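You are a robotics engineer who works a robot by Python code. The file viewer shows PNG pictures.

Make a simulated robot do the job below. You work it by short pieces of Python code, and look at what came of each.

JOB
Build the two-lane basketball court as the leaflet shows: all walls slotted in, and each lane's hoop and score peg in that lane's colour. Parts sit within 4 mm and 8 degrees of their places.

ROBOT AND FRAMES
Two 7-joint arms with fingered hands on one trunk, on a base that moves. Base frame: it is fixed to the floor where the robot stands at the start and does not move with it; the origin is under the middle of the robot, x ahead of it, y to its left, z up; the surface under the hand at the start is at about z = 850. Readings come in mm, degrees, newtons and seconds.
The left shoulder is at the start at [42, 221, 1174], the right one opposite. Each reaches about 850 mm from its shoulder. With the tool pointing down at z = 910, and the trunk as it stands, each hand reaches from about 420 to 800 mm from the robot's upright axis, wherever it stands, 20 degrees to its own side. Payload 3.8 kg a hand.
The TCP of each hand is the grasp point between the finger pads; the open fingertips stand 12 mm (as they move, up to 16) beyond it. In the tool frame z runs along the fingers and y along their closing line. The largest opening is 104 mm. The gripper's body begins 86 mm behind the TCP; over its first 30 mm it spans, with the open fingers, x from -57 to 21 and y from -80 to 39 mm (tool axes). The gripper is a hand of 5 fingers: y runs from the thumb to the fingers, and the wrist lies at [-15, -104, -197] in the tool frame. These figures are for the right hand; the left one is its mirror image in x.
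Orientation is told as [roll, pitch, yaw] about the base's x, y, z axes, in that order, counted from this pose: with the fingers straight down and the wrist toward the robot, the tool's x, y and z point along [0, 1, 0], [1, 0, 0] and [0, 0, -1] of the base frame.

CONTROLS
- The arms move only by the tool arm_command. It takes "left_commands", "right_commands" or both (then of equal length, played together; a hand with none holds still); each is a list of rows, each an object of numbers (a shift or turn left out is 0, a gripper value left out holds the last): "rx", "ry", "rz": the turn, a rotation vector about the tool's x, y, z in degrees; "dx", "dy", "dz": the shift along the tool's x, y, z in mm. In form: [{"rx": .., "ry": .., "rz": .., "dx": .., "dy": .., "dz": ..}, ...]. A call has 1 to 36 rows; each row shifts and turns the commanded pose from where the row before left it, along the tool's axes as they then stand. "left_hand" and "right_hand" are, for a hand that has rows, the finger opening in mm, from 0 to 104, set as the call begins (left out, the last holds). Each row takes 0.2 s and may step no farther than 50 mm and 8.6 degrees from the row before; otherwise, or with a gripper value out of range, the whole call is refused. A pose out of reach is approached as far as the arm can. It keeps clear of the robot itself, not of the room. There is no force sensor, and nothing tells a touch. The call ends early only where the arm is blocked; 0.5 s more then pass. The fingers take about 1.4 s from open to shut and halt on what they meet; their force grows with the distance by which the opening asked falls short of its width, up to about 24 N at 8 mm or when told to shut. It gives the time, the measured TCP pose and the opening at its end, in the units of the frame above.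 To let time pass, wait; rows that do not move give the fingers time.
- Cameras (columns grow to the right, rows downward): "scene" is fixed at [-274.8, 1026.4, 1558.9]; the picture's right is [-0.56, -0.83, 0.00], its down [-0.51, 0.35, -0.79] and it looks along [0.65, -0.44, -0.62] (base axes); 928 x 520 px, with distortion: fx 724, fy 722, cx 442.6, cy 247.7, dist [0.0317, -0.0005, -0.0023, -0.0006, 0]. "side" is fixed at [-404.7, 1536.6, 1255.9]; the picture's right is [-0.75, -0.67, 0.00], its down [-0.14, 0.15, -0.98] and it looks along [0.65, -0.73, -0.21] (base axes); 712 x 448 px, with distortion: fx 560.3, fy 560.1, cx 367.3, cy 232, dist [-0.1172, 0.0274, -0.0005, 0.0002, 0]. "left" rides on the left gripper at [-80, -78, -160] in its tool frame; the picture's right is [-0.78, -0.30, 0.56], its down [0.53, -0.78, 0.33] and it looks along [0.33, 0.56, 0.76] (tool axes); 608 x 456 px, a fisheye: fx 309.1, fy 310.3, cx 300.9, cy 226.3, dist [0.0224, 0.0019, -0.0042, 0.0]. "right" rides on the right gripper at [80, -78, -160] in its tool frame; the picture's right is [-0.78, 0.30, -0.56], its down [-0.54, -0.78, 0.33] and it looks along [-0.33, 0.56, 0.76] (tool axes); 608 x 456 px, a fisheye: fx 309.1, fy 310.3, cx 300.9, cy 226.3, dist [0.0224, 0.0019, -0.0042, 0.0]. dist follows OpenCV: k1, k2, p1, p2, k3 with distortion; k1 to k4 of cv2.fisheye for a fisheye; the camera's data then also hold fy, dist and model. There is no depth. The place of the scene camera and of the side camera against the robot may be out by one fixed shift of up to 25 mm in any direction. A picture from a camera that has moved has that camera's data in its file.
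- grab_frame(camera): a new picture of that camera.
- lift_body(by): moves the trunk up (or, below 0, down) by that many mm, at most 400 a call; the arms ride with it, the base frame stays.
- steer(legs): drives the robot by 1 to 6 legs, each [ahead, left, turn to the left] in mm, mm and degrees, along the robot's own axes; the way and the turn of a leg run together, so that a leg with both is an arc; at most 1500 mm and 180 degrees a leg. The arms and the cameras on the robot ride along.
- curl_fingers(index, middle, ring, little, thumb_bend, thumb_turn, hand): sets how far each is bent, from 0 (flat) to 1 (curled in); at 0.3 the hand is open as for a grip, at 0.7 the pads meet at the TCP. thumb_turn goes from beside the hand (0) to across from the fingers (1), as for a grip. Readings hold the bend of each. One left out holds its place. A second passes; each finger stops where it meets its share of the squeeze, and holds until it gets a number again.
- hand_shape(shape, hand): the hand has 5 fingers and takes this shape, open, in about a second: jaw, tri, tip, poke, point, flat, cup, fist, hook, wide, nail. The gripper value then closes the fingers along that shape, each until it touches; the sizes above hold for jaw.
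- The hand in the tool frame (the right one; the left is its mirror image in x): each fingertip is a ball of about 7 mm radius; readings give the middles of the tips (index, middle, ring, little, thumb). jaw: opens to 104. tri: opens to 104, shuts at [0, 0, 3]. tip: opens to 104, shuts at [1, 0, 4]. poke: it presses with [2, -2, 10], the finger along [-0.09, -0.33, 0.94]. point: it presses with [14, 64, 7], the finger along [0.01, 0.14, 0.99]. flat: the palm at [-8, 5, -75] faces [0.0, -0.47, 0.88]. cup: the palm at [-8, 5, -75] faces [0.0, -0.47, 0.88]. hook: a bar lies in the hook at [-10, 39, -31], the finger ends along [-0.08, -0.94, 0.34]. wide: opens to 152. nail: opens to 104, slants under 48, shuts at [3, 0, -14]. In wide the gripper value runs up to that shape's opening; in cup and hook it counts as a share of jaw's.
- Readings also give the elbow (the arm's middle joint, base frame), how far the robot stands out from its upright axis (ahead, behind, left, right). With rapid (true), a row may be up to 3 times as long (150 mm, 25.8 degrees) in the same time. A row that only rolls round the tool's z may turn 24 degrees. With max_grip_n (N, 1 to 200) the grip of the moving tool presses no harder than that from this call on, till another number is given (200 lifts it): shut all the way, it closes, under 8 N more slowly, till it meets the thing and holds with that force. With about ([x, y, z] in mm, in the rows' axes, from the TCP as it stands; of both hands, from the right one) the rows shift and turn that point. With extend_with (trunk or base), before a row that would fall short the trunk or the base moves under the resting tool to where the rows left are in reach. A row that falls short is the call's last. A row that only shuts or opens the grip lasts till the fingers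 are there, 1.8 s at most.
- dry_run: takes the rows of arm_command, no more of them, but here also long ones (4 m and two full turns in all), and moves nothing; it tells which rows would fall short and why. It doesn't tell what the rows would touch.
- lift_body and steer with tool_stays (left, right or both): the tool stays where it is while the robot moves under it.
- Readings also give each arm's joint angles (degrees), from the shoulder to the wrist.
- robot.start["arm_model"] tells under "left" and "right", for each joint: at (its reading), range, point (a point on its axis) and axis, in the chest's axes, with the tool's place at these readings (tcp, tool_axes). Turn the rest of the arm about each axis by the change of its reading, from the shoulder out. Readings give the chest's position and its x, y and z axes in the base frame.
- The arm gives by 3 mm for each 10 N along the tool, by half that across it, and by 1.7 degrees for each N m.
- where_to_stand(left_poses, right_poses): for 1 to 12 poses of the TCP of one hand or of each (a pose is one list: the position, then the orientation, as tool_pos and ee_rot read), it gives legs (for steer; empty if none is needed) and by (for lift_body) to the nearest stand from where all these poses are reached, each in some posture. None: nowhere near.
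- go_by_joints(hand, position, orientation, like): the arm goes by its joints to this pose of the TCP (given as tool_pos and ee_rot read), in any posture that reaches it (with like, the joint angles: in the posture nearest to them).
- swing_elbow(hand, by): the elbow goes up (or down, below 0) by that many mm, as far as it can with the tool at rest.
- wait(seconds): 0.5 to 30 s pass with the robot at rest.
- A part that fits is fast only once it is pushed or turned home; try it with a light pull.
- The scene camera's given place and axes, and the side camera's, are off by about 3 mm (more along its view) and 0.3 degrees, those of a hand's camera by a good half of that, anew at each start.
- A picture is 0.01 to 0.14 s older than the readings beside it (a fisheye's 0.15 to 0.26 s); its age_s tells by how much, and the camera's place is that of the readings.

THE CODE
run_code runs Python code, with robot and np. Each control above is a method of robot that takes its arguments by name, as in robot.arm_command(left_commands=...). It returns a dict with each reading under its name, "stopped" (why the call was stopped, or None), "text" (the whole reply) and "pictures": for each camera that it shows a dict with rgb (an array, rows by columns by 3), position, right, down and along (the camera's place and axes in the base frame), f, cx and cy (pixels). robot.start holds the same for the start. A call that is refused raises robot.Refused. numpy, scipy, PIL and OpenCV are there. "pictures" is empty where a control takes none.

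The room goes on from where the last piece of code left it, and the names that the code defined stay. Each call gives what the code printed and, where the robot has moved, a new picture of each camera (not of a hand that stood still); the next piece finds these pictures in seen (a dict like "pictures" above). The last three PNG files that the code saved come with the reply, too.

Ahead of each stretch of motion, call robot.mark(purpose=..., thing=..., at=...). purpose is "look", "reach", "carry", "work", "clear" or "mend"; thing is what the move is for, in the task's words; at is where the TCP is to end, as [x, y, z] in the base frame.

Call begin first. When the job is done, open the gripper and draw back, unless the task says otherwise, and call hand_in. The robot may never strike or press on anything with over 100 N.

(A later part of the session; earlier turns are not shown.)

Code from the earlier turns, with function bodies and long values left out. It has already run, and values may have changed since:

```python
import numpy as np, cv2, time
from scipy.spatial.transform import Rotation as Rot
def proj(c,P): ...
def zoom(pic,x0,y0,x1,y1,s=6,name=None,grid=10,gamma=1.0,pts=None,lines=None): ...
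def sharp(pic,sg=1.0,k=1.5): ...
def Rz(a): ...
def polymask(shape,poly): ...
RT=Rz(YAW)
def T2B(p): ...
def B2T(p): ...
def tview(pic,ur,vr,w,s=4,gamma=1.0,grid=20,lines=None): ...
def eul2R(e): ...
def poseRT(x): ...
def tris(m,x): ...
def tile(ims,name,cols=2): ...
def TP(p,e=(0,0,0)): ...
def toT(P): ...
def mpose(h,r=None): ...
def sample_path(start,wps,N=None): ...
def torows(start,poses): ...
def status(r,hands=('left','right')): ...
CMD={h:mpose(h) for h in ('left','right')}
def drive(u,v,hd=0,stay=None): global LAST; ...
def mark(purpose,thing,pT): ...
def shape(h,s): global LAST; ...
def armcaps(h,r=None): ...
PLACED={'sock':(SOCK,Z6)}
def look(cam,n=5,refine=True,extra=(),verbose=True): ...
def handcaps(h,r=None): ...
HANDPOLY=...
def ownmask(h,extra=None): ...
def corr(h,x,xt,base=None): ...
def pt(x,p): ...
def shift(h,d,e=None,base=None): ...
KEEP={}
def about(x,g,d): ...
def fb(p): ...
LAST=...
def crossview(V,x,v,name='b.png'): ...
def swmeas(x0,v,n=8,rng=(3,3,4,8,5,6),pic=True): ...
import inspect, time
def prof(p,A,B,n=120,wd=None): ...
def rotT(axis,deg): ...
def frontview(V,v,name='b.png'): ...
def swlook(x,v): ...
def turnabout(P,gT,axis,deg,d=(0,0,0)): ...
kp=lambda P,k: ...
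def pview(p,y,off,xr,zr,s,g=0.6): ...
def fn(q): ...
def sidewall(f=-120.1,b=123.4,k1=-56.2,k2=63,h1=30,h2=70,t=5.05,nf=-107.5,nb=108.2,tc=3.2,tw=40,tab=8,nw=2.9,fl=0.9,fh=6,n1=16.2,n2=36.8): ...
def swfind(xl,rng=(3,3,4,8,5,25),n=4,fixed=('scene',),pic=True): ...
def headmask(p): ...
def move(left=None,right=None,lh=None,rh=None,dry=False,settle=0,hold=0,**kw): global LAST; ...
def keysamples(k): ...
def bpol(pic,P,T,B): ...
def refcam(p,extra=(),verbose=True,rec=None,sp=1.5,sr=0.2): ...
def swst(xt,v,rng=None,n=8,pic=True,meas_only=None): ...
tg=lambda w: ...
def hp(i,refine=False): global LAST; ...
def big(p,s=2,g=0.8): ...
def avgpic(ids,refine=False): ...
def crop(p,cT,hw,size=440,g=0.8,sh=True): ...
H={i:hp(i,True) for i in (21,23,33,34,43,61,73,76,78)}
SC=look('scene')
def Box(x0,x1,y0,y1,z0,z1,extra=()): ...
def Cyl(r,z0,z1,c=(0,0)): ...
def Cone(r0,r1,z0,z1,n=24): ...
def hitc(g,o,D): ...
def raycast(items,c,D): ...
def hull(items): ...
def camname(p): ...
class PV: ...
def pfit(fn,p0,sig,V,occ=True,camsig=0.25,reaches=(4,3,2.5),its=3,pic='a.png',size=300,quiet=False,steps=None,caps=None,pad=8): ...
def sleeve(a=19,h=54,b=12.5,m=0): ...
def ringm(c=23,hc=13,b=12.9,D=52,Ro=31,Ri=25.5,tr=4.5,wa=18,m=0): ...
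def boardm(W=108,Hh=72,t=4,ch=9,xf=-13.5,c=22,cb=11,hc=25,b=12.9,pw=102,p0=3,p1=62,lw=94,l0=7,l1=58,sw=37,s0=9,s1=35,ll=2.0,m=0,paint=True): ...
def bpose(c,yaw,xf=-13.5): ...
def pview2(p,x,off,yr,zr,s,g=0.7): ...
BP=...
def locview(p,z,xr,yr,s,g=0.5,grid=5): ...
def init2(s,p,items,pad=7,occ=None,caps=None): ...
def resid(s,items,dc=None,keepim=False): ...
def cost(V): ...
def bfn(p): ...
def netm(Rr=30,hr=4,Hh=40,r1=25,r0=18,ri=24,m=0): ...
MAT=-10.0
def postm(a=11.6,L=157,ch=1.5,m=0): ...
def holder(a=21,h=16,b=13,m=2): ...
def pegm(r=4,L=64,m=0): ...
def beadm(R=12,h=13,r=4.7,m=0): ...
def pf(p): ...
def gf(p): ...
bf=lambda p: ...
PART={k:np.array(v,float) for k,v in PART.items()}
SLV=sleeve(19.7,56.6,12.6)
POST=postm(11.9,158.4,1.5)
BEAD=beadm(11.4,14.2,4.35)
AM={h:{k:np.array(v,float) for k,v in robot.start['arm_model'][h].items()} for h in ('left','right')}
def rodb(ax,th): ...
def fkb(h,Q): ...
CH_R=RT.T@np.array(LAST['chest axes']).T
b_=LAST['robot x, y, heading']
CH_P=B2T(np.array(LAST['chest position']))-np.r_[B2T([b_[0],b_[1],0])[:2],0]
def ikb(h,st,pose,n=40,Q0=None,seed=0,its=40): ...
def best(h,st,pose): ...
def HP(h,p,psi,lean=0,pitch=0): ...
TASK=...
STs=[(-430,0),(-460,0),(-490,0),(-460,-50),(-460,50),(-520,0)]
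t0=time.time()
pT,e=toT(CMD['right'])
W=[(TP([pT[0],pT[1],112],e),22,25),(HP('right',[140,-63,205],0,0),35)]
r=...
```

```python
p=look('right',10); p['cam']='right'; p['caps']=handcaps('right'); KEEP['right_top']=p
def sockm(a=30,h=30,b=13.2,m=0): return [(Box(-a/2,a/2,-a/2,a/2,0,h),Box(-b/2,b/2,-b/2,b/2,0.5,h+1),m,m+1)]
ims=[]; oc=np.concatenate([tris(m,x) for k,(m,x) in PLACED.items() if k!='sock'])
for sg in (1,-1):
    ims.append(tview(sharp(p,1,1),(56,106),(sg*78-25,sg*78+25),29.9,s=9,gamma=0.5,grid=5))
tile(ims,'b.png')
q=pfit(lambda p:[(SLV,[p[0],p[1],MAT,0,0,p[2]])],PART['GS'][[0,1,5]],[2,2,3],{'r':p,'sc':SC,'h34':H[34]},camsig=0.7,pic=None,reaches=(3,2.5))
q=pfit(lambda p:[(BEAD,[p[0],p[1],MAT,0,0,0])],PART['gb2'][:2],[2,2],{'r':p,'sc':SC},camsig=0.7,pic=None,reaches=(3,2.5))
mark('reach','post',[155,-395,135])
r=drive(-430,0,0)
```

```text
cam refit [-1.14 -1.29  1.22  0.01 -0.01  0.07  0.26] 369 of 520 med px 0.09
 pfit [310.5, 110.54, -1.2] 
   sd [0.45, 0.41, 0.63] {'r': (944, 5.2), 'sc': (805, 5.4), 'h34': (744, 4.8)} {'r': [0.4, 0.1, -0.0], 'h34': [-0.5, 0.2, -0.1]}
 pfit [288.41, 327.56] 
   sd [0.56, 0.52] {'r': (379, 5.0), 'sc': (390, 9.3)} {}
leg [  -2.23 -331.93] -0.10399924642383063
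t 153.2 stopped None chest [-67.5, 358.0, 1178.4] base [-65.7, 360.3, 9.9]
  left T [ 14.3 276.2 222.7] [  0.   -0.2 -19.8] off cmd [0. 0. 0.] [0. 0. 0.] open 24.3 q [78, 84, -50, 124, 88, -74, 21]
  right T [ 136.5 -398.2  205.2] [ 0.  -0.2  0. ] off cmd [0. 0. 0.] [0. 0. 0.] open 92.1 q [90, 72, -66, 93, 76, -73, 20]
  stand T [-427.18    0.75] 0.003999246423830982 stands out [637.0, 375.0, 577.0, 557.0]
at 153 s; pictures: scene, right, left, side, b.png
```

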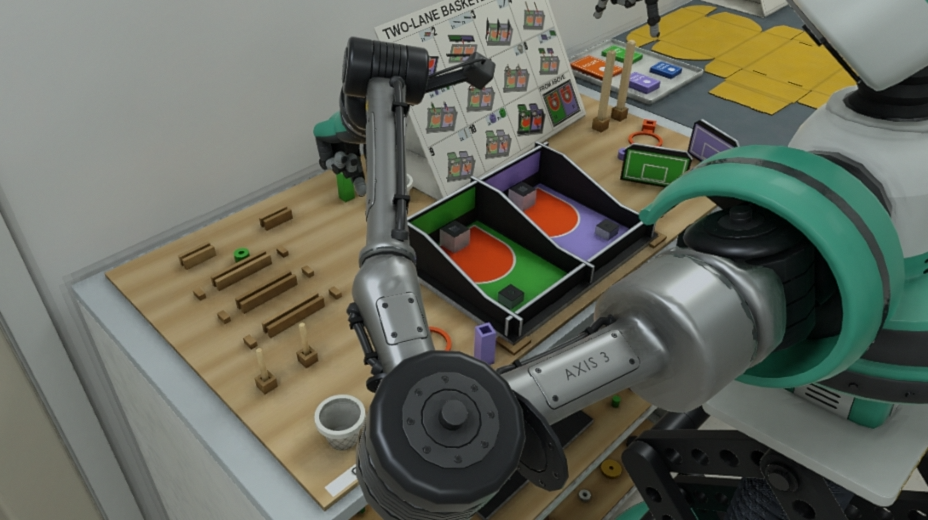

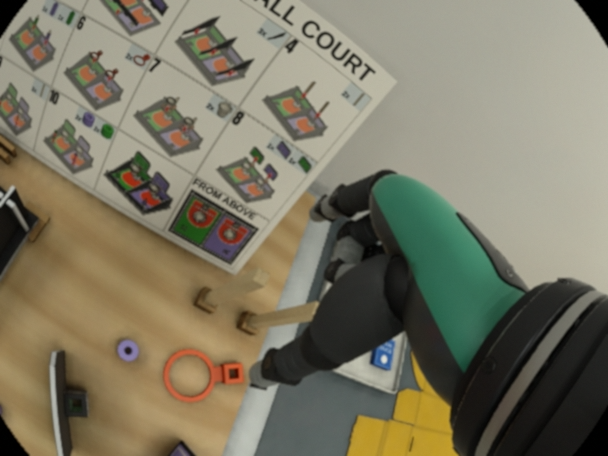

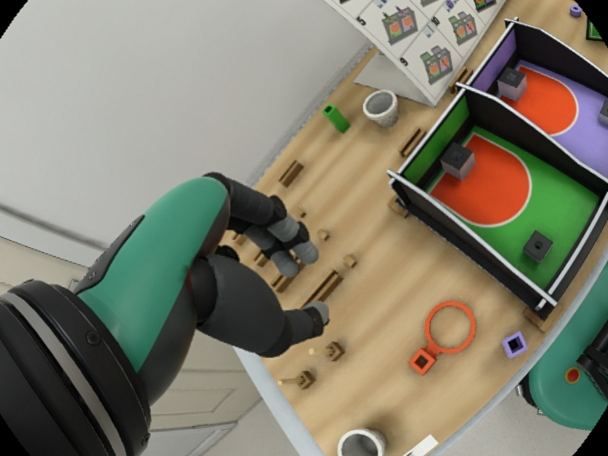

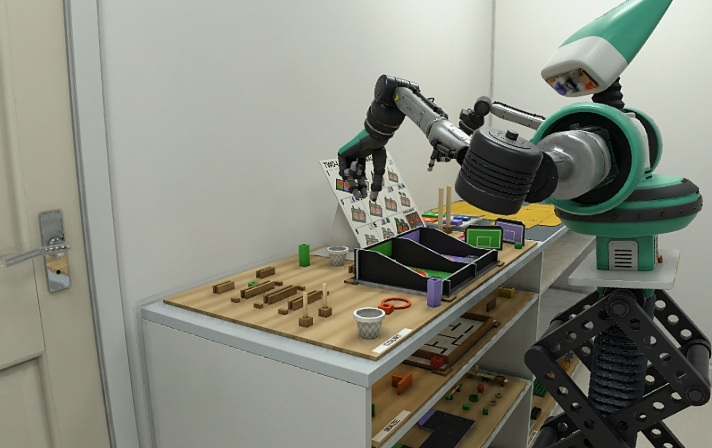

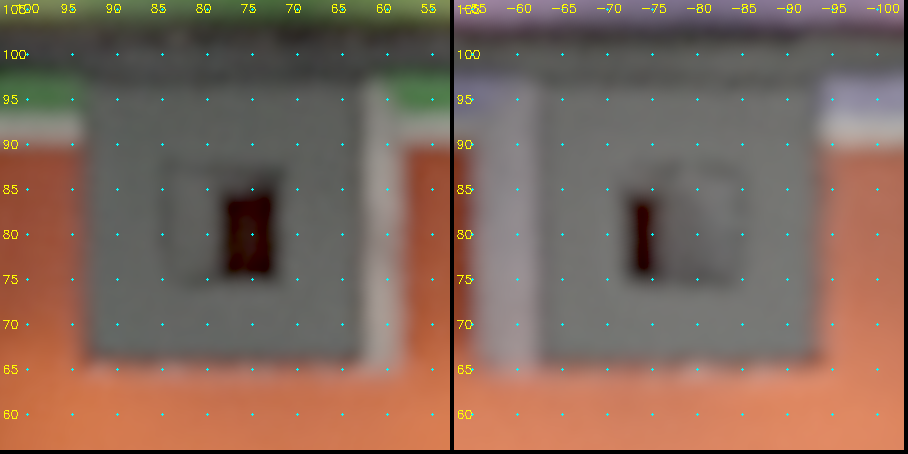

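```python
PS_=np.array([81.3,78.1]); PART['GS'][[0,1,5]]=[310.5,110.7,-1.8]; PART['gb2'][:2]=[288.3,327.6]
def vw(cams=('right','scene'),n=8,extra=(),refine=True,verbose=True):
    V={}
    for k in cams:
        p=look(k,n,refine=False); p['cam']=k
        p['caps']=[c for h in('left','right') for c in handcaps(h)+([] if h==k else armcaps(h))]
        if k in('left','right'): p['mask']=ownmask(k)
        if refine and k!='side':
            if verbose: print(k,end='')
            p=refcam(p,extra,verbose,**({'sp':1.0,'sr':0.03} if k=='scene' else {}))
        V[k]=p
    return V
V=vw(('right','scene','side','left')); KEEP['right_posts']=V['right']
pfn=lambda p:[(POST,[p[0],p[1],MAT,p[2],p[3],p[4]]),(holder(23.6,19.6),[p[0],p[1],MAT,0,0,0])]
ims=[]
for nm in ('P1','P2'):
    for ks in (('right',),('scene','side'),('right','scene','side')):
        q=pfit(pfn,np.r_[PART[nm][:2],0,0,0],[3,3,1,1,2],{k:V[k] for k in ks},camsig={'right':1.5,'scene':.8,'side':1.5},pic=None,quiet=True); print(nm,ks,np.round(q,2),'top',np.round(pt(pfn(q)[0][1],[0,0,158]),1),{k:np.round(v,1).tolist() for k,v in pfit.DC.items()})
    ims+=pfit.ims
tile(ims,'a.png',6)
print(HANDPOLY)
```

```text
rightscene cam refit [-1.4  -0.06 -0.12 -0.01  0.   -0.01  0.23] 231 of 234 med px 0.06
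left cam refit [-2.18  0.71 -0.04 -0.05  0.04  0.04  0.12] 327 of 371 med px 0.06
P1 ('right',) [ 156.02 -393.19    0.09   -0.14    0.26] top [ 155.6 -393.4  148. ] {'right': [0.0, 0.0, 0.0]}
P1 ('scene', 'side') [ 154.8  -394.46    0.56    0.13    0.71] top [ 155.2 -396.   148. ] {'scene': [0.3, 0.2, 0.1], 'side': [-1.0, -0.7, -0.2]}
P1 ('right', 'scene', 'side') [ 154.99 -394.02    0.02   -0.24    1.29] top [ 154.3 -394.1  148. ] {'right': [-0.8, -1.1, -1.3], 'scene': [0.6, 0.4, 0.0], 'side': [-1.2, -0.5, -0.3]}
P2 ('right',) [ 156.1  -454.8     0.79    0.19    0.74] top [ 156.7 -457.   148. ] {'right': [0.0, 0.0, 0.0]}
P2 ('scene', 'side') [ 154.47 -456.67    0.74    0.34    0.44] top [ 155.4 -458.7  148. ] {'scene': [0.2, 0.1, -0.2], 'side': [-0.7, -0.3, -0.5]}
P2 ('right', 'scene', 'side') [ 154.57 -455.86    0.83    0.27    1.01] top [ 155.4 -458.1  148. ] {'right': [-1.1, -1.6, -1.9], 'scene': [0.5, 0.5, -0.3], 'side': [-0.4, -0.2, -0.5]}
[(0, 276), (30, 273), (73, 286), (98, 243), (148, 203), (188, 175), (215, 169), (236, 180), (290, 207), (300, 228), (320, 238), (323, 260), (300, 272), (272, 287), (290, 282), (318, 281), (327, 298), (316, 318), (296, 330), (280, 343), (250, 344), (208, 332), (198, 326), (195, 345), (180, 378), (153, 410), (153, 455), (0, 455)]
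at 158 s; pictures: a.png
```

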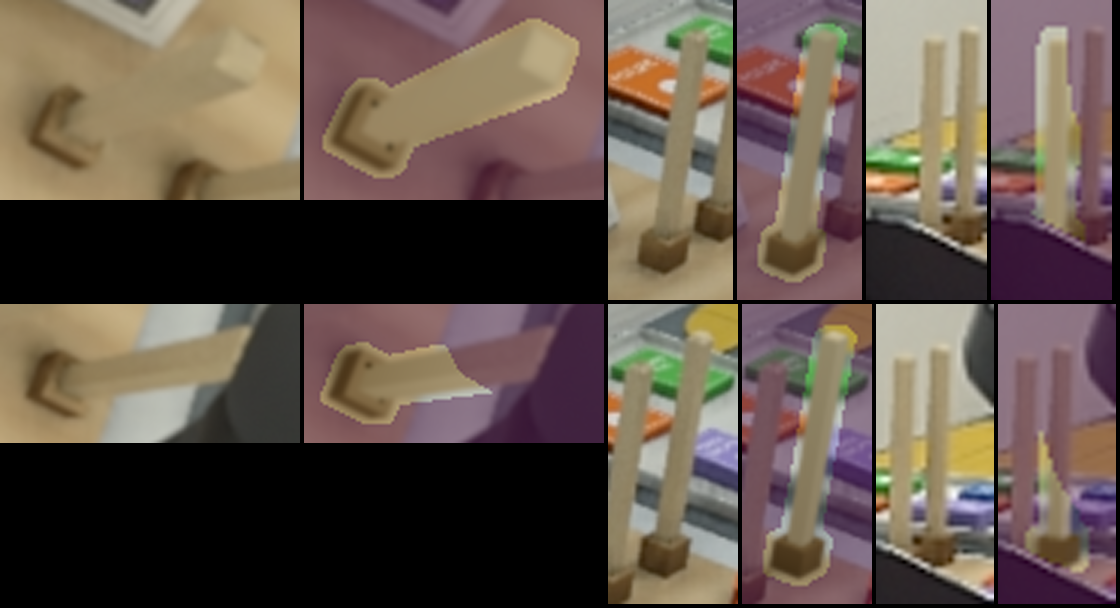

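```python
W=[(HP('right',[155.6,-394.4,172],0),18,8),(HP('right',[155.6,-394.4,138],0),10)]
mark('reach','post',[155.6,-394.4,138])
r=move(right=W,rh=36,settle=1); print(LAST['right_fingertips'])
V=vw(('right','scene'),n=6)
def tipsT(h,r=None):
    r=r or LAST; p,R=mpose(h,r); return B2T(np.array(r[h+'_fingertips'])@R.T+p)
def tipview(h,p,items=(),hw=45,size=600,c=None):
    tp=B2T(mpose(h)[0]) if c is None else np.array(c,float); q=proj(p,T2B(tp)); r=hw/np.linalg.norm(T2B(tp)-p['position'])*p['f']; s=size/(2*r)
    im=zoom(sharp(p,1.0,0.6),q[0]-r,q[1]-r,q[0]+r,q[1]+r,s,grid=0,gamma=0.7); cam=B2T(p['position'])
    for i in (0,4):
        t=tipsT(h)[i]; d=(t-cam)/np.linalg.norm(t-cam); e1=np.cross(d,[0,0,1.]); e1/=np.linalg.norm(e1); e2=np.cross(d,e1); a=np.arange(24)*np.pi/12
        for u_ in (proj(p,T2B(t+7*(np.cos(a)[:,None]*e1+np.sin(a)[:,None]*e2)))-(q-r))*s: cv2.circle(im,(int(u_[0]),int(u_[1])),1,(0,255,255),-1)
    for sol,x in items:
        for g,hole,_,_ in sol:
            for u_ in (proj(p,T2B(pt(x,g[3])))-(q-r))*s: cv2.circle(im,(int(u_[0]),int(u_[1])),2,(255,0,255),-1)
    return im
x=np.array([156,-393.2,MAT,0.1,-0.1,0.3])
tile([tipview('right',V[k],[(POST,x)]) for k in V],'a.png')
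```

```text
8 rows t 160.3 stopped None chest [-67.4, 360.6, 1180.4] base [-65.7, 360.7, 10.0]
  right T [ 156.2 -393.1  138.1] [-0.1 -0.1  0. ] off cmd [0.6 1.3 0.1] [-0.1 -0.1  0. ] open 38.0 q [83, 70, -68, 90, 72, -64, 21]
  elbows [[-263.0, -487.0, 285.0]]
[[0.3, 25.5, 4.7], [-8.5, -3.7, -47.6], [-25.2, -6.1, -54.7], [-35.7, -7.7, -60.4], [-0.6, -25.9, 2.9]]
rightscene cam refit [-1.4  -0.06 -0.12 -0.01  0.   -0.01  0.23] 231 of 234 med px 0.06
at 160 s; pictures: scene, right, side, a.png
```

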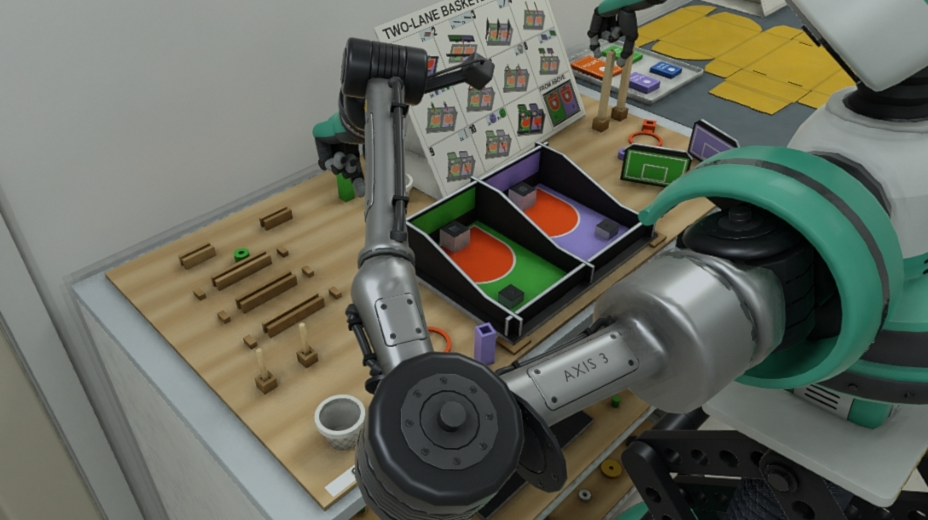

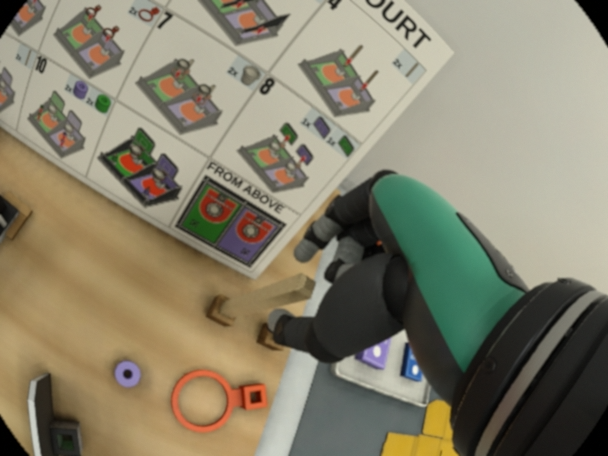

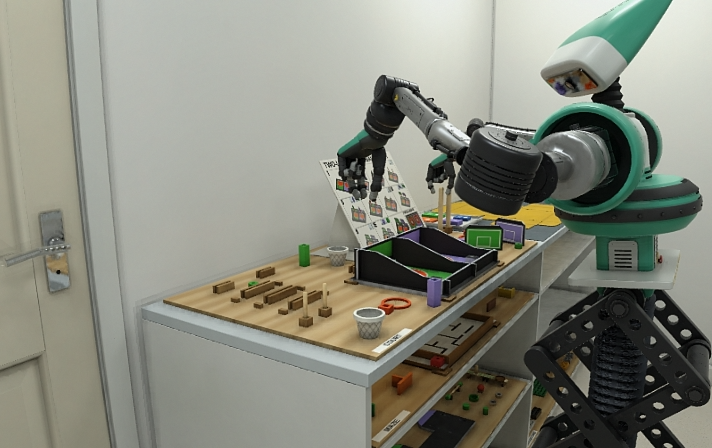

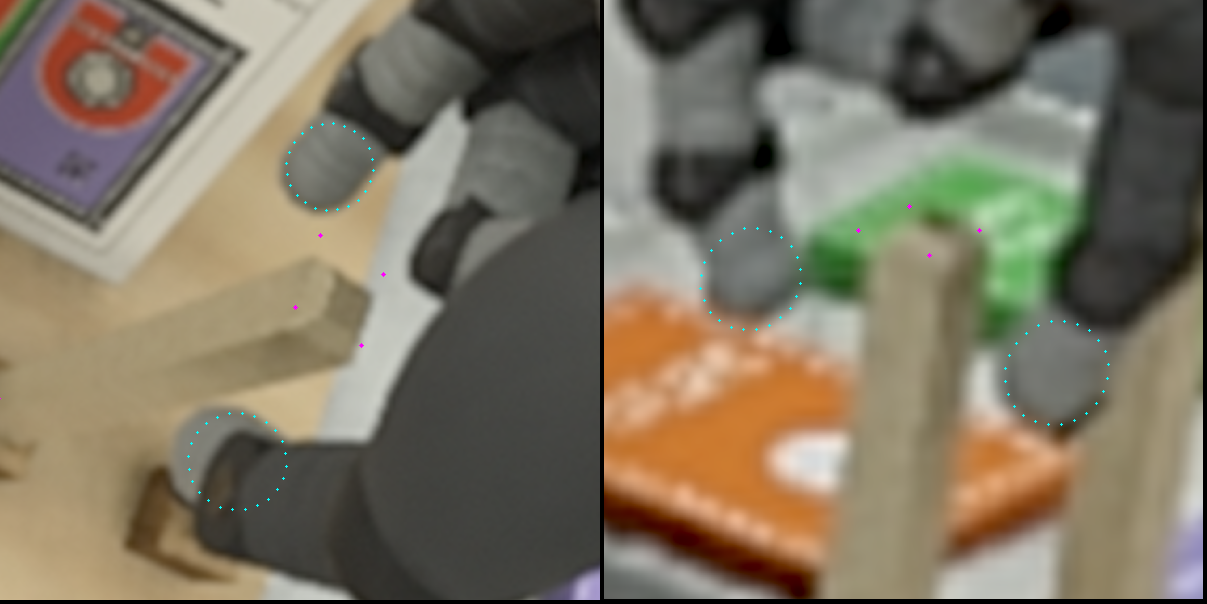

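```python
def postm(a=11.9,L=158,ch=1.5,cz=4,m=0):
    ex=[((sx*cz,sy*cz,sz*ch),np.array([sx*(a/2-ch),sy*(a/2-ch),L if sz>0 else 0])) for sx,sy in((1,0),(-1,0),(0,1),(0,-1)) for sz in(1,-1)]
    return [(Box(-a/2,a/2,-a/2,a/2,0,L,ex),None,m,m)]
# the shut tri hand's outline does not fit a pinch: mask only the hand's body and let the capsules hide the fingers
BODY=[(0,276),(30,273),(73,286),(98,243),(148,203),(188,175),(215,169),(236,180),(240,215),(250,250),(272,275),(290,310),(290,345),(250,350),(208,334),(198,328),(195,345),(180,378),(153,410),(153,455),(0,455)]
def ownmask(h,extra=None):
    P=BODY if h=='left' else [(2*300.9-x,y) for x,y in BODY]
    return polymask((456,608),P)
V['right']['mask']=ownmask('right')
pfn=lambda p:[(postm(*p[5:]),[p[0],p[1],MAT,p[2],p[3],p[4]]),(holder(23.6,19.6),[p[0],p[1],MAT,0,0,0])]
q=pfit(pfn,[155.5,-393.5,0.2,-0.3,0,11.9,157.5,1.5,4],[3,3,1,1,3,1,3,1,2],V,camsig={'right':1.5,'scene':.8},size=450,reaches=(5,3,2.5),its=4)
tp,R=mpose('right'); g=pt(pfn(q)[0][1],[0,0,144])-pfit.DC['right']; print('post at the tips, tool frame',np.round(R.T@(T2B(g)-tp),1))
```

```text
pfit [154.17, -394.29, -0.09, -0.24, 0.2, 11.81, 160.1, 2.43, 4.08] 
   sd [0.76, 0.84, 0.08, 0.09, 0.96, 0.1, 0.47, 0.23, 0.4] {'right': (3234, 5.4), 'scene': (1310, 7.3)} {'right': [0.4, 0.0, -0.7]}
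post at the tips, tool frame [-1.  -3.1  3.4]
at 160 s; pictures: a.png
```

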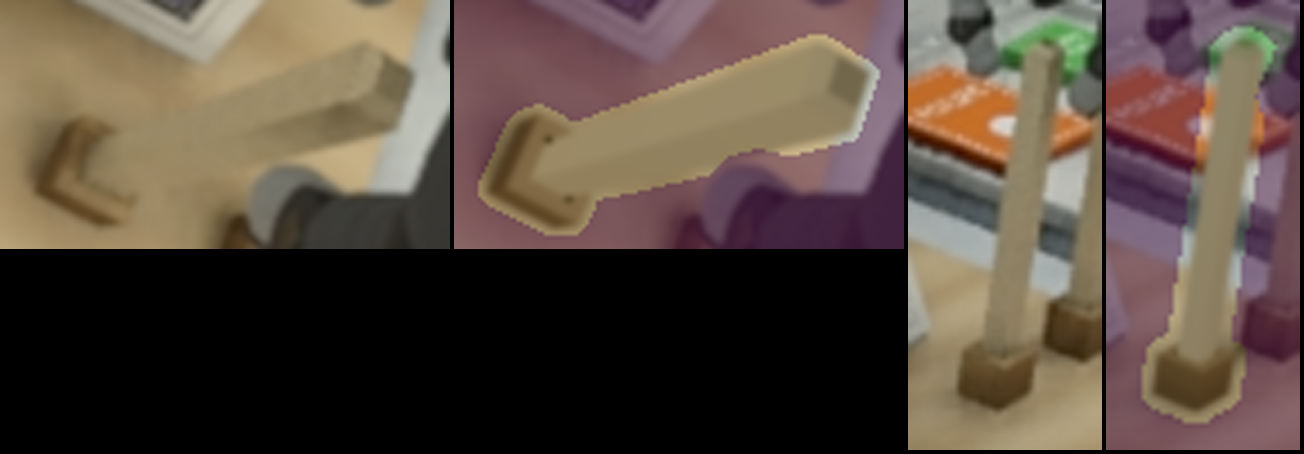

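```python
POST=postm(11.85,160,2.0,4)
r=move(right=[(shift('right',[-2.4,-1.4,0]),3)])
r=robot.arm_command(right_commands=[{}],right_hand=0,max_grip_n=10); LAST=r; status(r,['right']); print(r['right_fingertips'],r['right_bend'])
V=vw(('right','scene'),n=6)
def inhand(h,x,dc=np.zeros(3)):
    tp,R=mpose(h); Rp,t=poseRT(np.array(x,float)); return R.T@RT@Rp, R.T@(T2B(t-dc)-tp)
pfn=lambda p:[(POST,[p[0],p[1],MAT,p[2],p[3],p[4]]),(holder(23.6,19.6),[p[0],p[1],MAT,0,0,0])]
q=pfit(pfn,q[:5],[1,1,2,2,5],V,camsig={'right':1.5,'scene':.8},size=450,pic=None); x=np.array(pfn(q)[0][1])
tile([tipview('right',V[k],[(POST,x)],size=450) for k in V]+pfit.ims,'a.png',4)
```

```text
1 rows t 160.8 stopped None chest [-67.5, 360.5, 1180.4] base [-65.7, 360.7, 10.0]
  right T [ 152.1 -394.4  138.9] [-0.1 -0.1  0. ] off cmd [-1.1  1.4  0.9] [-0.1 -0.1  0. ] open 38.1 q [83, 70, -68, 91, 73, -64, 21]
  elbows [[-269.0, -486.0, 289.0]]
t 162.7 stopped None chest [-67.3, 360.5, 1180.3] base [-65.7, 360.7, 10.0]
  right T [ 152.4 -394.4  138.8] [-0.1 -0.1  0. ] off cmd [-0.8  1.4  0.8] [-0.1 -0.1  0. ] open 10.4 q [83, 70, -68, 91, 73, -64, 21]
[[0.9, 10.4, 4.1], [-7.8, -3.5, -49.0], [-25.0, -6.8, -56.7], [-35.7, -7.8, -62.7], [0.0, -11.8, 3.1]] [0.67, 0.94, 0.96, 0.97, 0.66, 1.0]
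rightscene cam refit [-1.4  -0.06 -0.11 -0.01  0.   -0.01  0.22] 231 of 234 med px 0.06
 pfit [154.19, -394.3, 0.0, -0.59, 1.54] 
   sd [0.61, 0.67, 0.06, 0.06, 1.37] {'right': (2654, 4.4), 'scene': (1184, 6.9)} {}
at 163 s; pictures: scene, right, side, a.png
```

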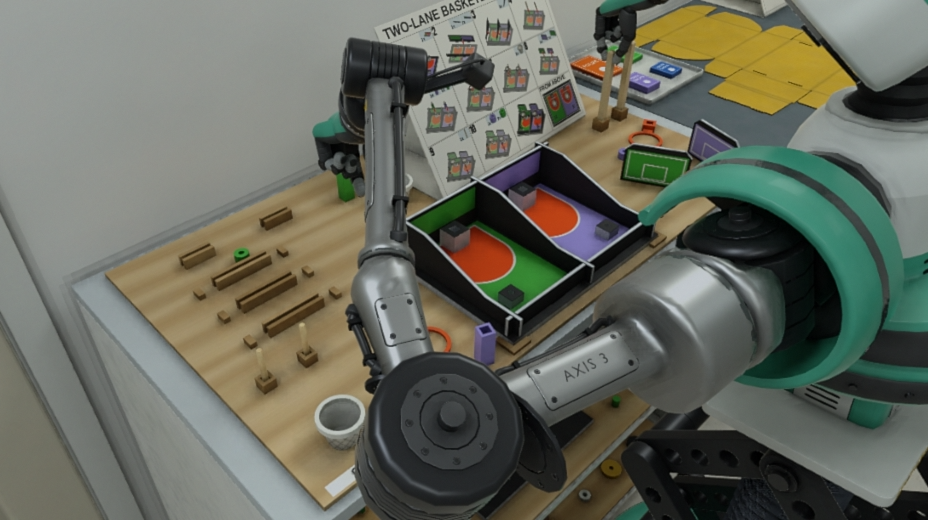

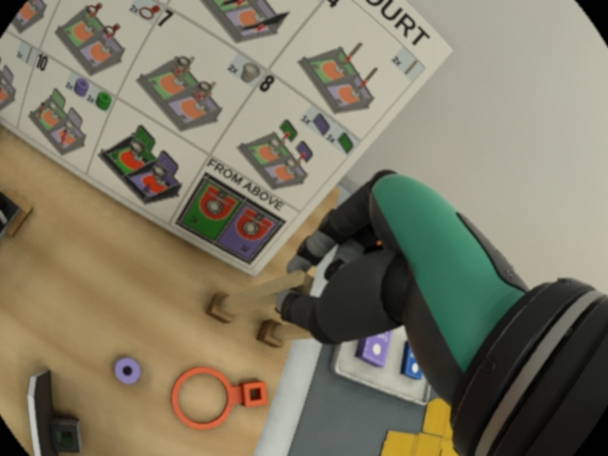

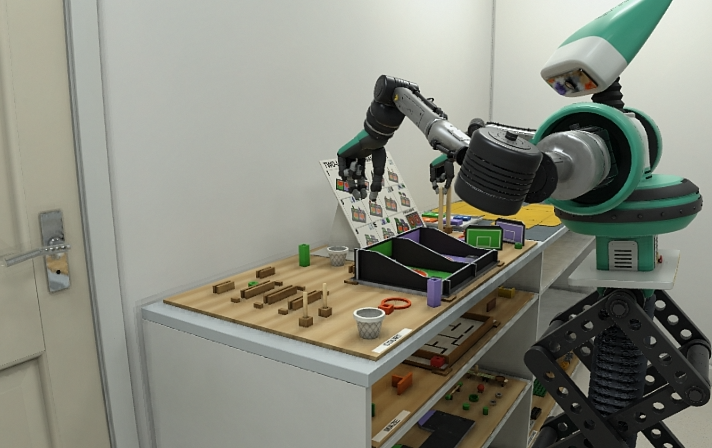

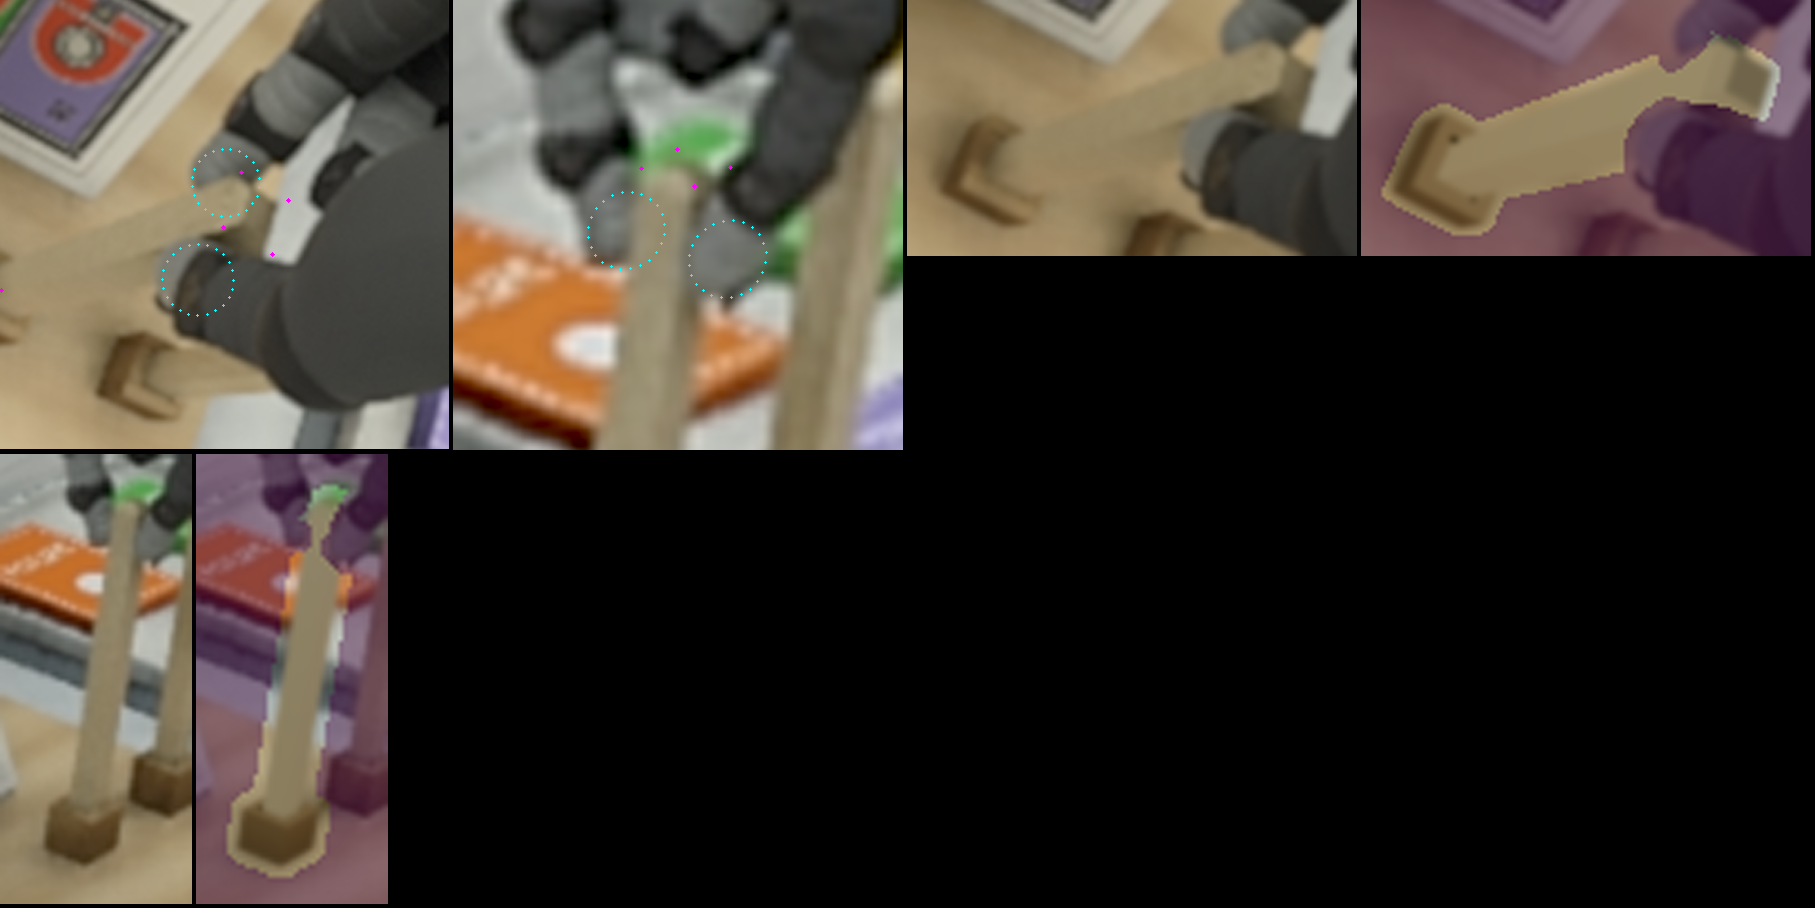

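```python
mark('carry','post',[81.3,78.1,148])
r=move(right=[(shift('right',[0,0,24]),8,3),(shift('right',[-6,22,95]),22)],settle=1); print(LAST['right_fingertips'])
V=vw(('right','scene','side'),n=6)
def heldfit(h,sol,x0,V,sig=(1,1,1.5,4,4,6),piv=None,extra=(),camsig=None,**kw):
    """pose of a held part; turns are about the pinch"""
    g=B2T(mpose(h)[0]+mpose(h)[1]@[0,0,4]) if piv is None else np.array(piv,float); x0=np.array(x0,float)
    d=pfit(lambda p:[(sol,about(x0,g,p))]+list(extra),np.zeros(6),sig,V,camsig=camsig if camsig is not None else 0.3,quiet=True,**kw)
    y=about(x0,g,d); print(' held',np.round(y,2).tolist(),'d',np.round(d,2).tolist(),'sd',np.round(pfit.sd,2).tolist(),{k:(int(v.use.sum()),round(float(np.median(np.linalg.norm((v.syn-v.im)[v.use],axis=1))),1)) for k,v in pfit.PVs.items()},{k:np.round(v,1).tolist() for k,v in pfit.DC.items() if np.abs(v).max()>0.35}); return y
xl=x+[-6,22,95,0,0,0]
tile([crop(V[k],pt(xl,[0,0,80]),100,size=500) for k in V],'b.png',3)
y=heldfit('right',POST,xl,V,camsig={'right':1.5,'scene':.8,'side':1.5},reaches=(8,5,3,2.5),its=4,pad=14)
```

```text
9 rows t 164.8 stopped None chest [-67.2, 357.9, 1178.9] base [-65.7, 360.7, 10.0]
  right T [ 146.  -371.6  233. ] [-0.1 -0.1  0. ] off cmd [-1.2  2.2  0. ] [-0.1 -0.1  0. ] open 9.3 q [94, 67, -66, 91, 75, -77, 22]
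  elbows [[-250.0, -482.0, 310.0]]
[[0.9, 10.4, 4.1], [-8.4, -2.4, -58.1], [-25.9, -4.6, -64.9], [-36.9, -5.7, -70.0], [-0.1, -10.7, 1.3]]
rightscene cam refit [-1.39 -0.06 -0.14 -0.   -0.   -0.02  0.23] 231 of 234 med px 0.07
 held [138.86, -371.19, 86.36, 0.48, 3.1, -1.03] d [-0.03, -0.14, 1.21, 0.38, 3.71, -2.57] sd [0.57, 0.62, 0.73, 0.12, 0.09, 1.19] {'right': (2292, 3.4), 'scene': (1122, 5.3), 'side': (217, 5.5)} {'right': [0.2, -0.4, -0.7], 'scene': [0.1, 0.4, -0.1], 'side': [-0.6, -0.6, 0.0]}
at 165 s; pictures: scene, right, side, b.png, a.png
```

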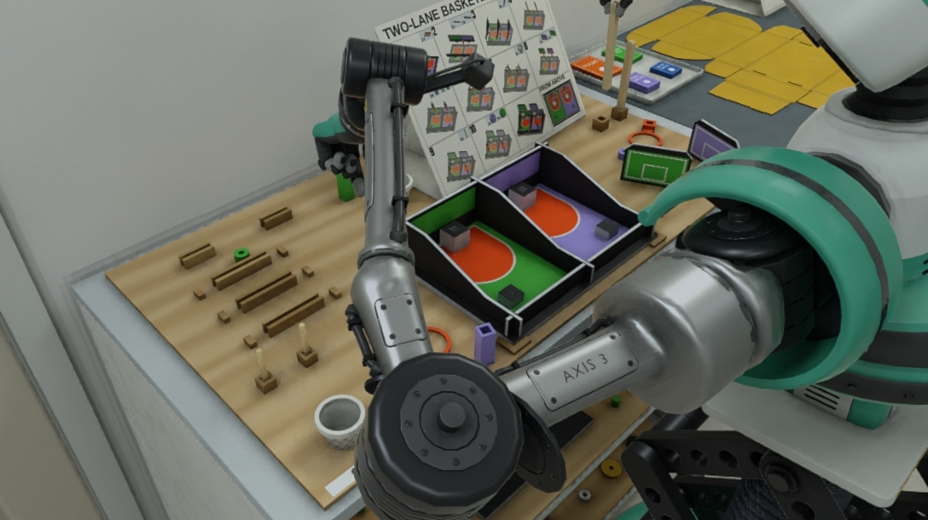

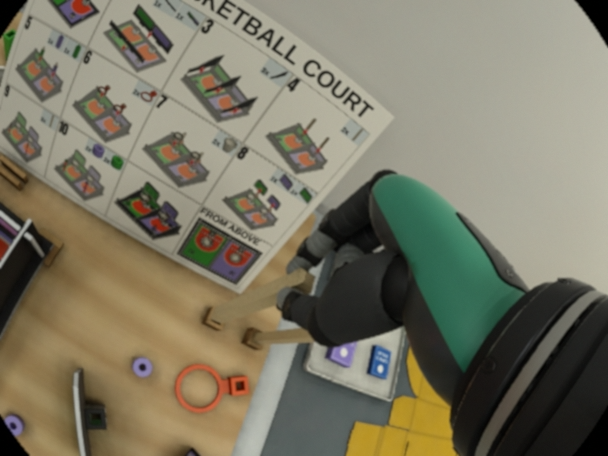

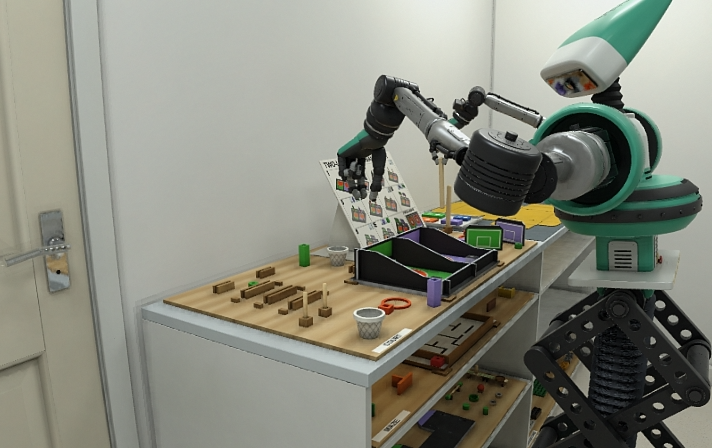

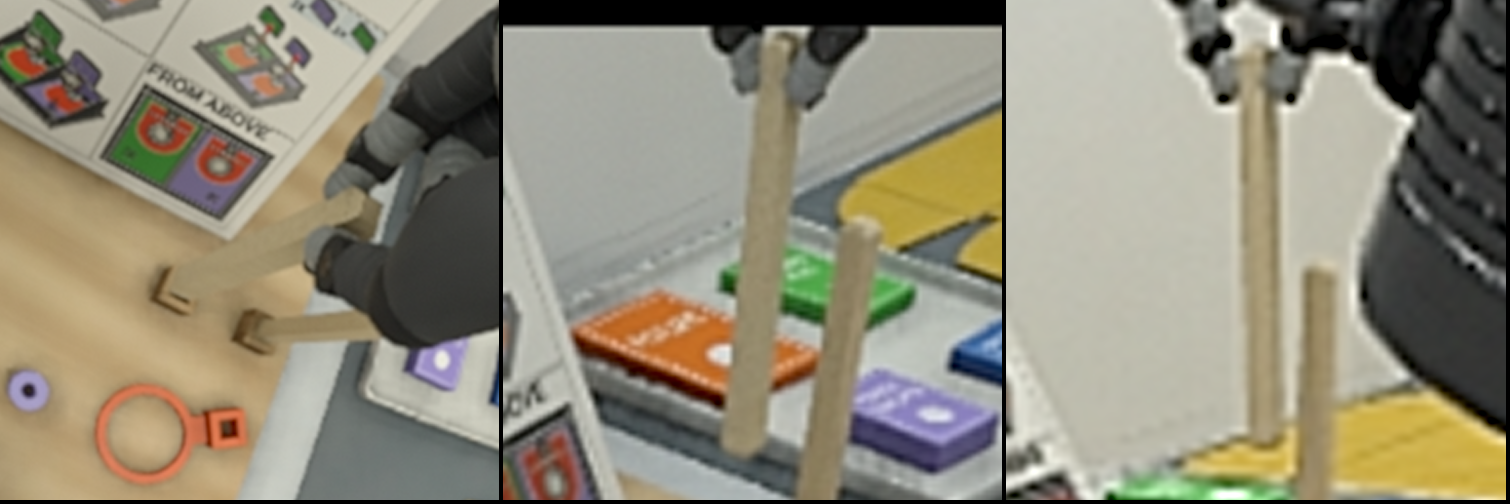

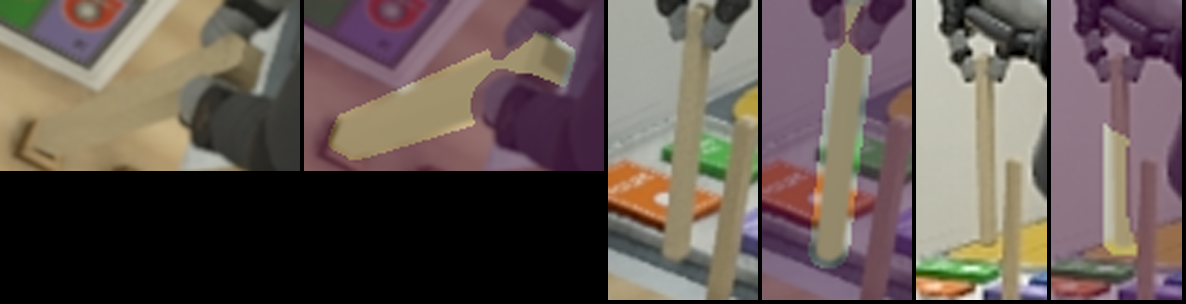

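```python
x=y; tg=lambda w,sg=1:[PS_[0],sg*PS_[1],w,0,0,0]
W=[(corr('right',x,[84,40,90,0,0,0]),45,30),(corr('right',x,tg(75)),22,6),(corr('right',x,tg(40)),14)]
r=move(right=W,dry=True)
if 'every row is in reach' in r['text']:
    mark('carry','post',toT(W[-1][0])[0]); r=move(right=W,settle=2); print(LAST['right_fingertips'])
    V=vw(('right','scene','left'),n=8)
    y=heldfit('right',POST,tg(40),V,sig=(2,2,2,2,2,4),reaches=(5,3,2.5),its=4,pad=12,size=450)
    print('bottom',np.round(pt(y,[0,0,0]),2))
```

```text
15 rows; every row is in reach
right fingertips at the last pose, as now bent (base frame): [[433.0, 527.0, 1052.0], [419.0, 516.0, 1113.0], [418.0, 499.0, 1120.0], [419.0, 487.0, 1125.0], [412.0, 522.0, 1053.0]]
17 rows t 169.1 stopped None chest [-67.7, 358.6, 1181.5] base [-65.7, 360.7, 10.0]
  right T [ 82.5  78.5 187.5] [-0.7 -3.1  1.1] off cmd [0.7 1.7 0.6] [-0.2 -0.   0. ] open 9.9 q [97, 12, -80, 95, 52, -94, 77]
  elbows [[-99.0, -252.0, 316.0]]
[[0.9, 9.9, 3.9], [-8.4, -2.4, -58.1], [-25.9, -4.6, -64.9], [-36.9, -5.7, -70.0], [-0.1, -10.7, 1.3]]
right cam refit [-2.14  0.44  0.96  0.11 -0.   -0.03  0.34] 303 of 428 med px 0.11
scene cam refit [-1.47 -0.01 -0.11 -0.01 -0.   -0.01  0.23] 231 of 234 med px 0.06
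left cam refit [-2.09  0.87 -0.28 -0.07  0.05  0.05  0.11] 325 of 371 med px 0.07
 held [82.59, 78.42, 40.16, 0.07, -0.37, 1.59] d [0.36, 0.17, 0.16, 0.07, -0.37, 1.59] sd [0.24, 0.25, 0.3, 0.06, 0.04, 0.69] {'right': (2269, 4.6), 'scene': (1382, 6.5), 'left': (1832, 6.0)} {}
bottom [82.59 78.42 40.16]
at 169 s; pictures: scene, right, side, a.png
```

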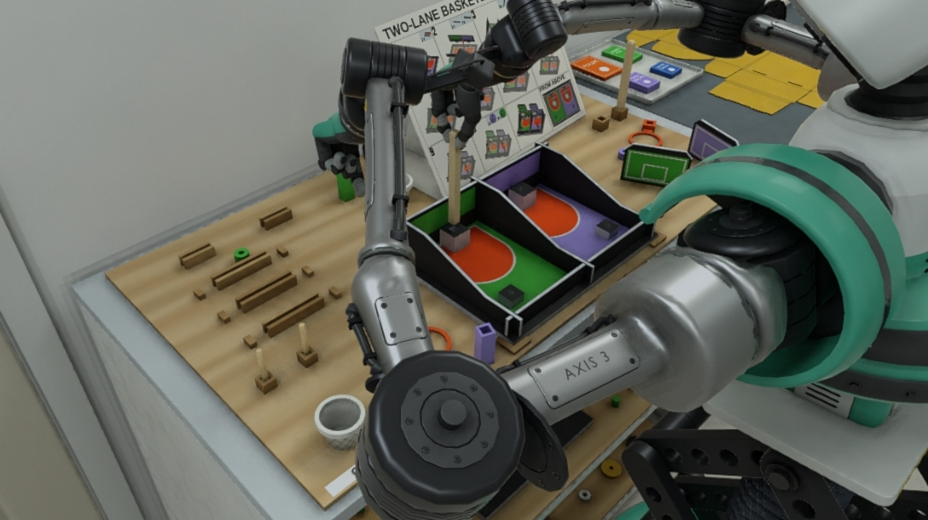

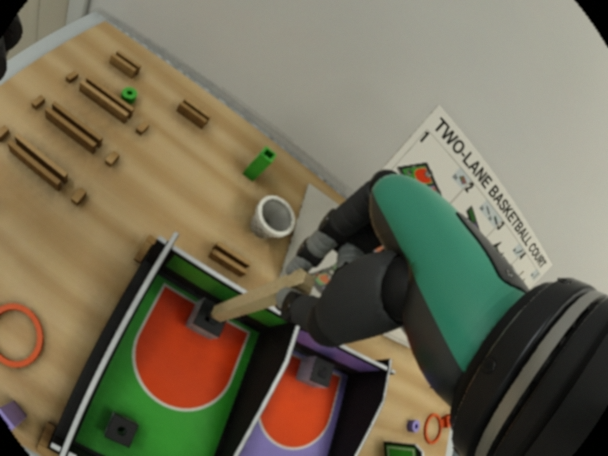

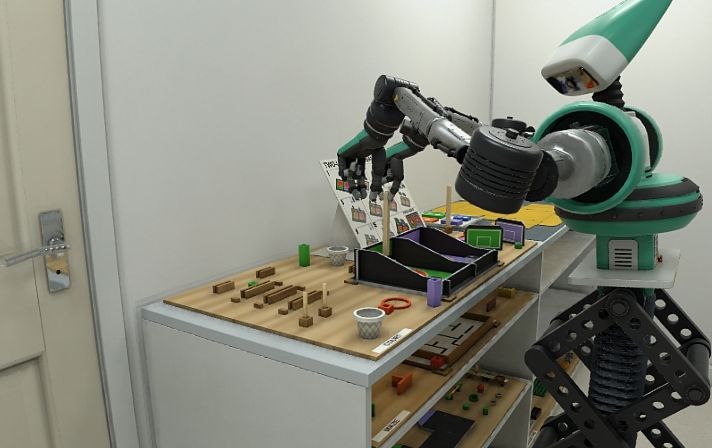

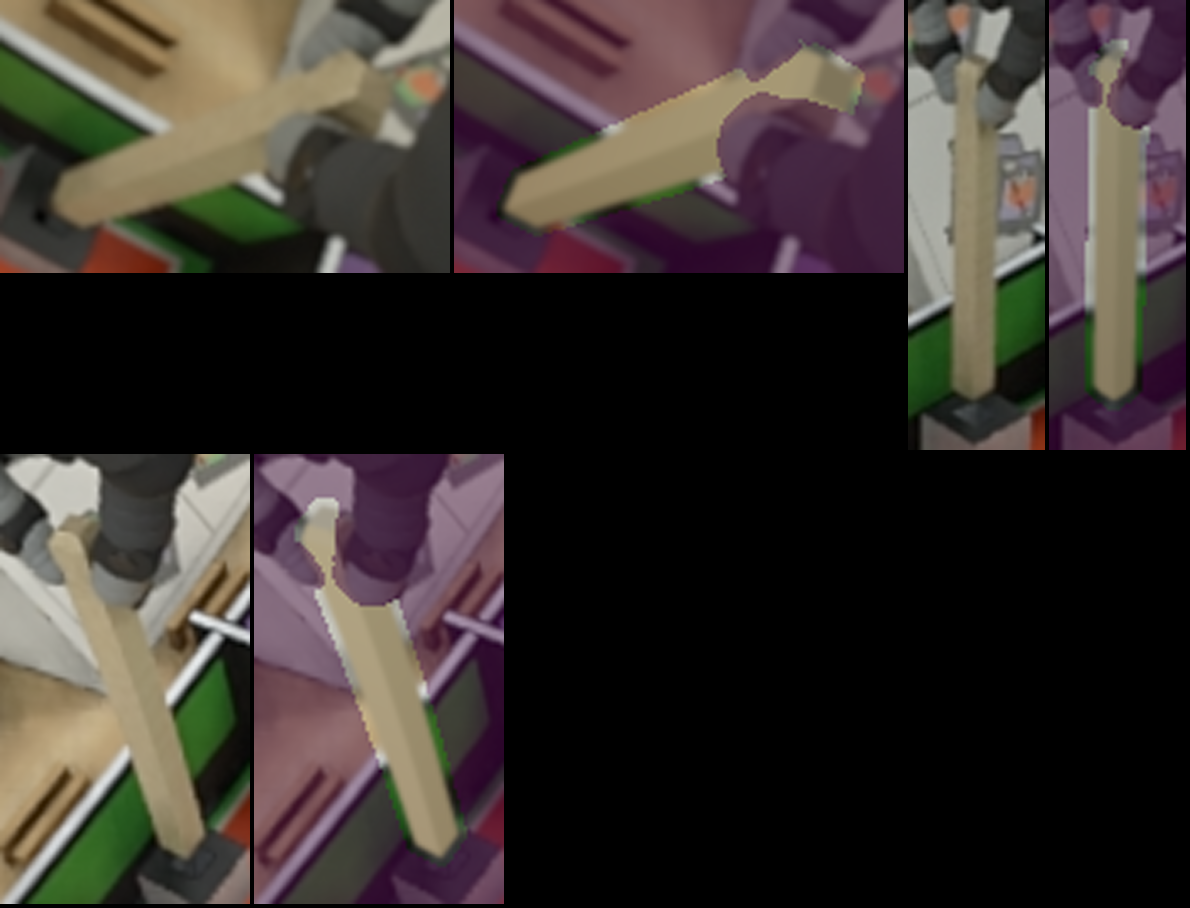

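```python
x=y
W=[(corr('right',x,tg(33)),3.5),(corr('right',x,tg(22)),4),(corr('right',x,tg(4)),7),(corr('right',x,tg(-1.2)),3)]
mark('work','post',toT(W[-1][0])[0]); r=move(right=W,settle=1); print(LAST['right_fingertips'])
V=vw(('right','scene','left'),n=8)
y=heldfit('right',POST,tg(0),V,sig=(2,2,3,2,2,4),reaches=(5,3,2.5),its=4,pad=12,size=450)
print('top',np.round(pt(y,[0,0,160]),2))
```

```text
12 rows t 171.6 stopped None chest [-68.2, 358.5, 1181.6] base [-65.7, 360.7, 10.0]
  right T [ 81.8  78.4 147.8] [-0.9 -2.9 -0.6] off cmd [0.5 1.7 2.3] [-0.3 -0.2 -0.1] open 10.0 q [94, 12, -82, 96, 48, -93, 80]
  elbows [[-98.0, -256.0, 298.0]]
[[0.9, 9.9, 3.9], [-8.4, -2.4, -58.1], [-25.9, -4.6, -64.9], [-36.9, -5.7, -70.0], [-0.1, -10.7, 1.3]]
right cam refit [-2.49 -0.65  2.43  0.09 -0.08  0.02  0.32] 273 of 414 med px 0.11
scene cam refit [-1.49  0.05 -0.09 -0.01 -0.   -0.02  0.23] 231 of 234 med px 0.06
left cam refit [-1.94  0.82 -0.09 -0.06  0.06  0.05  0.11] 325 of 371 med px 0.06
 held [77.62, 81.22, 3.58, 0.51, 0.61, -0.52] d [-2.15, 1.82, 3.56, 0.51, 0.61, -0.52] sd [0.4, 0.41, 0.59, 0.08, 0.09, 1.51] {'right': (2263, 8.3), 'scene': (1129, 9.5), 'left': (1341, 11.3)} {}
top [ 79.32  79.78 163.57]
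at 172 s; pictures: scene, right, side, a.png
```

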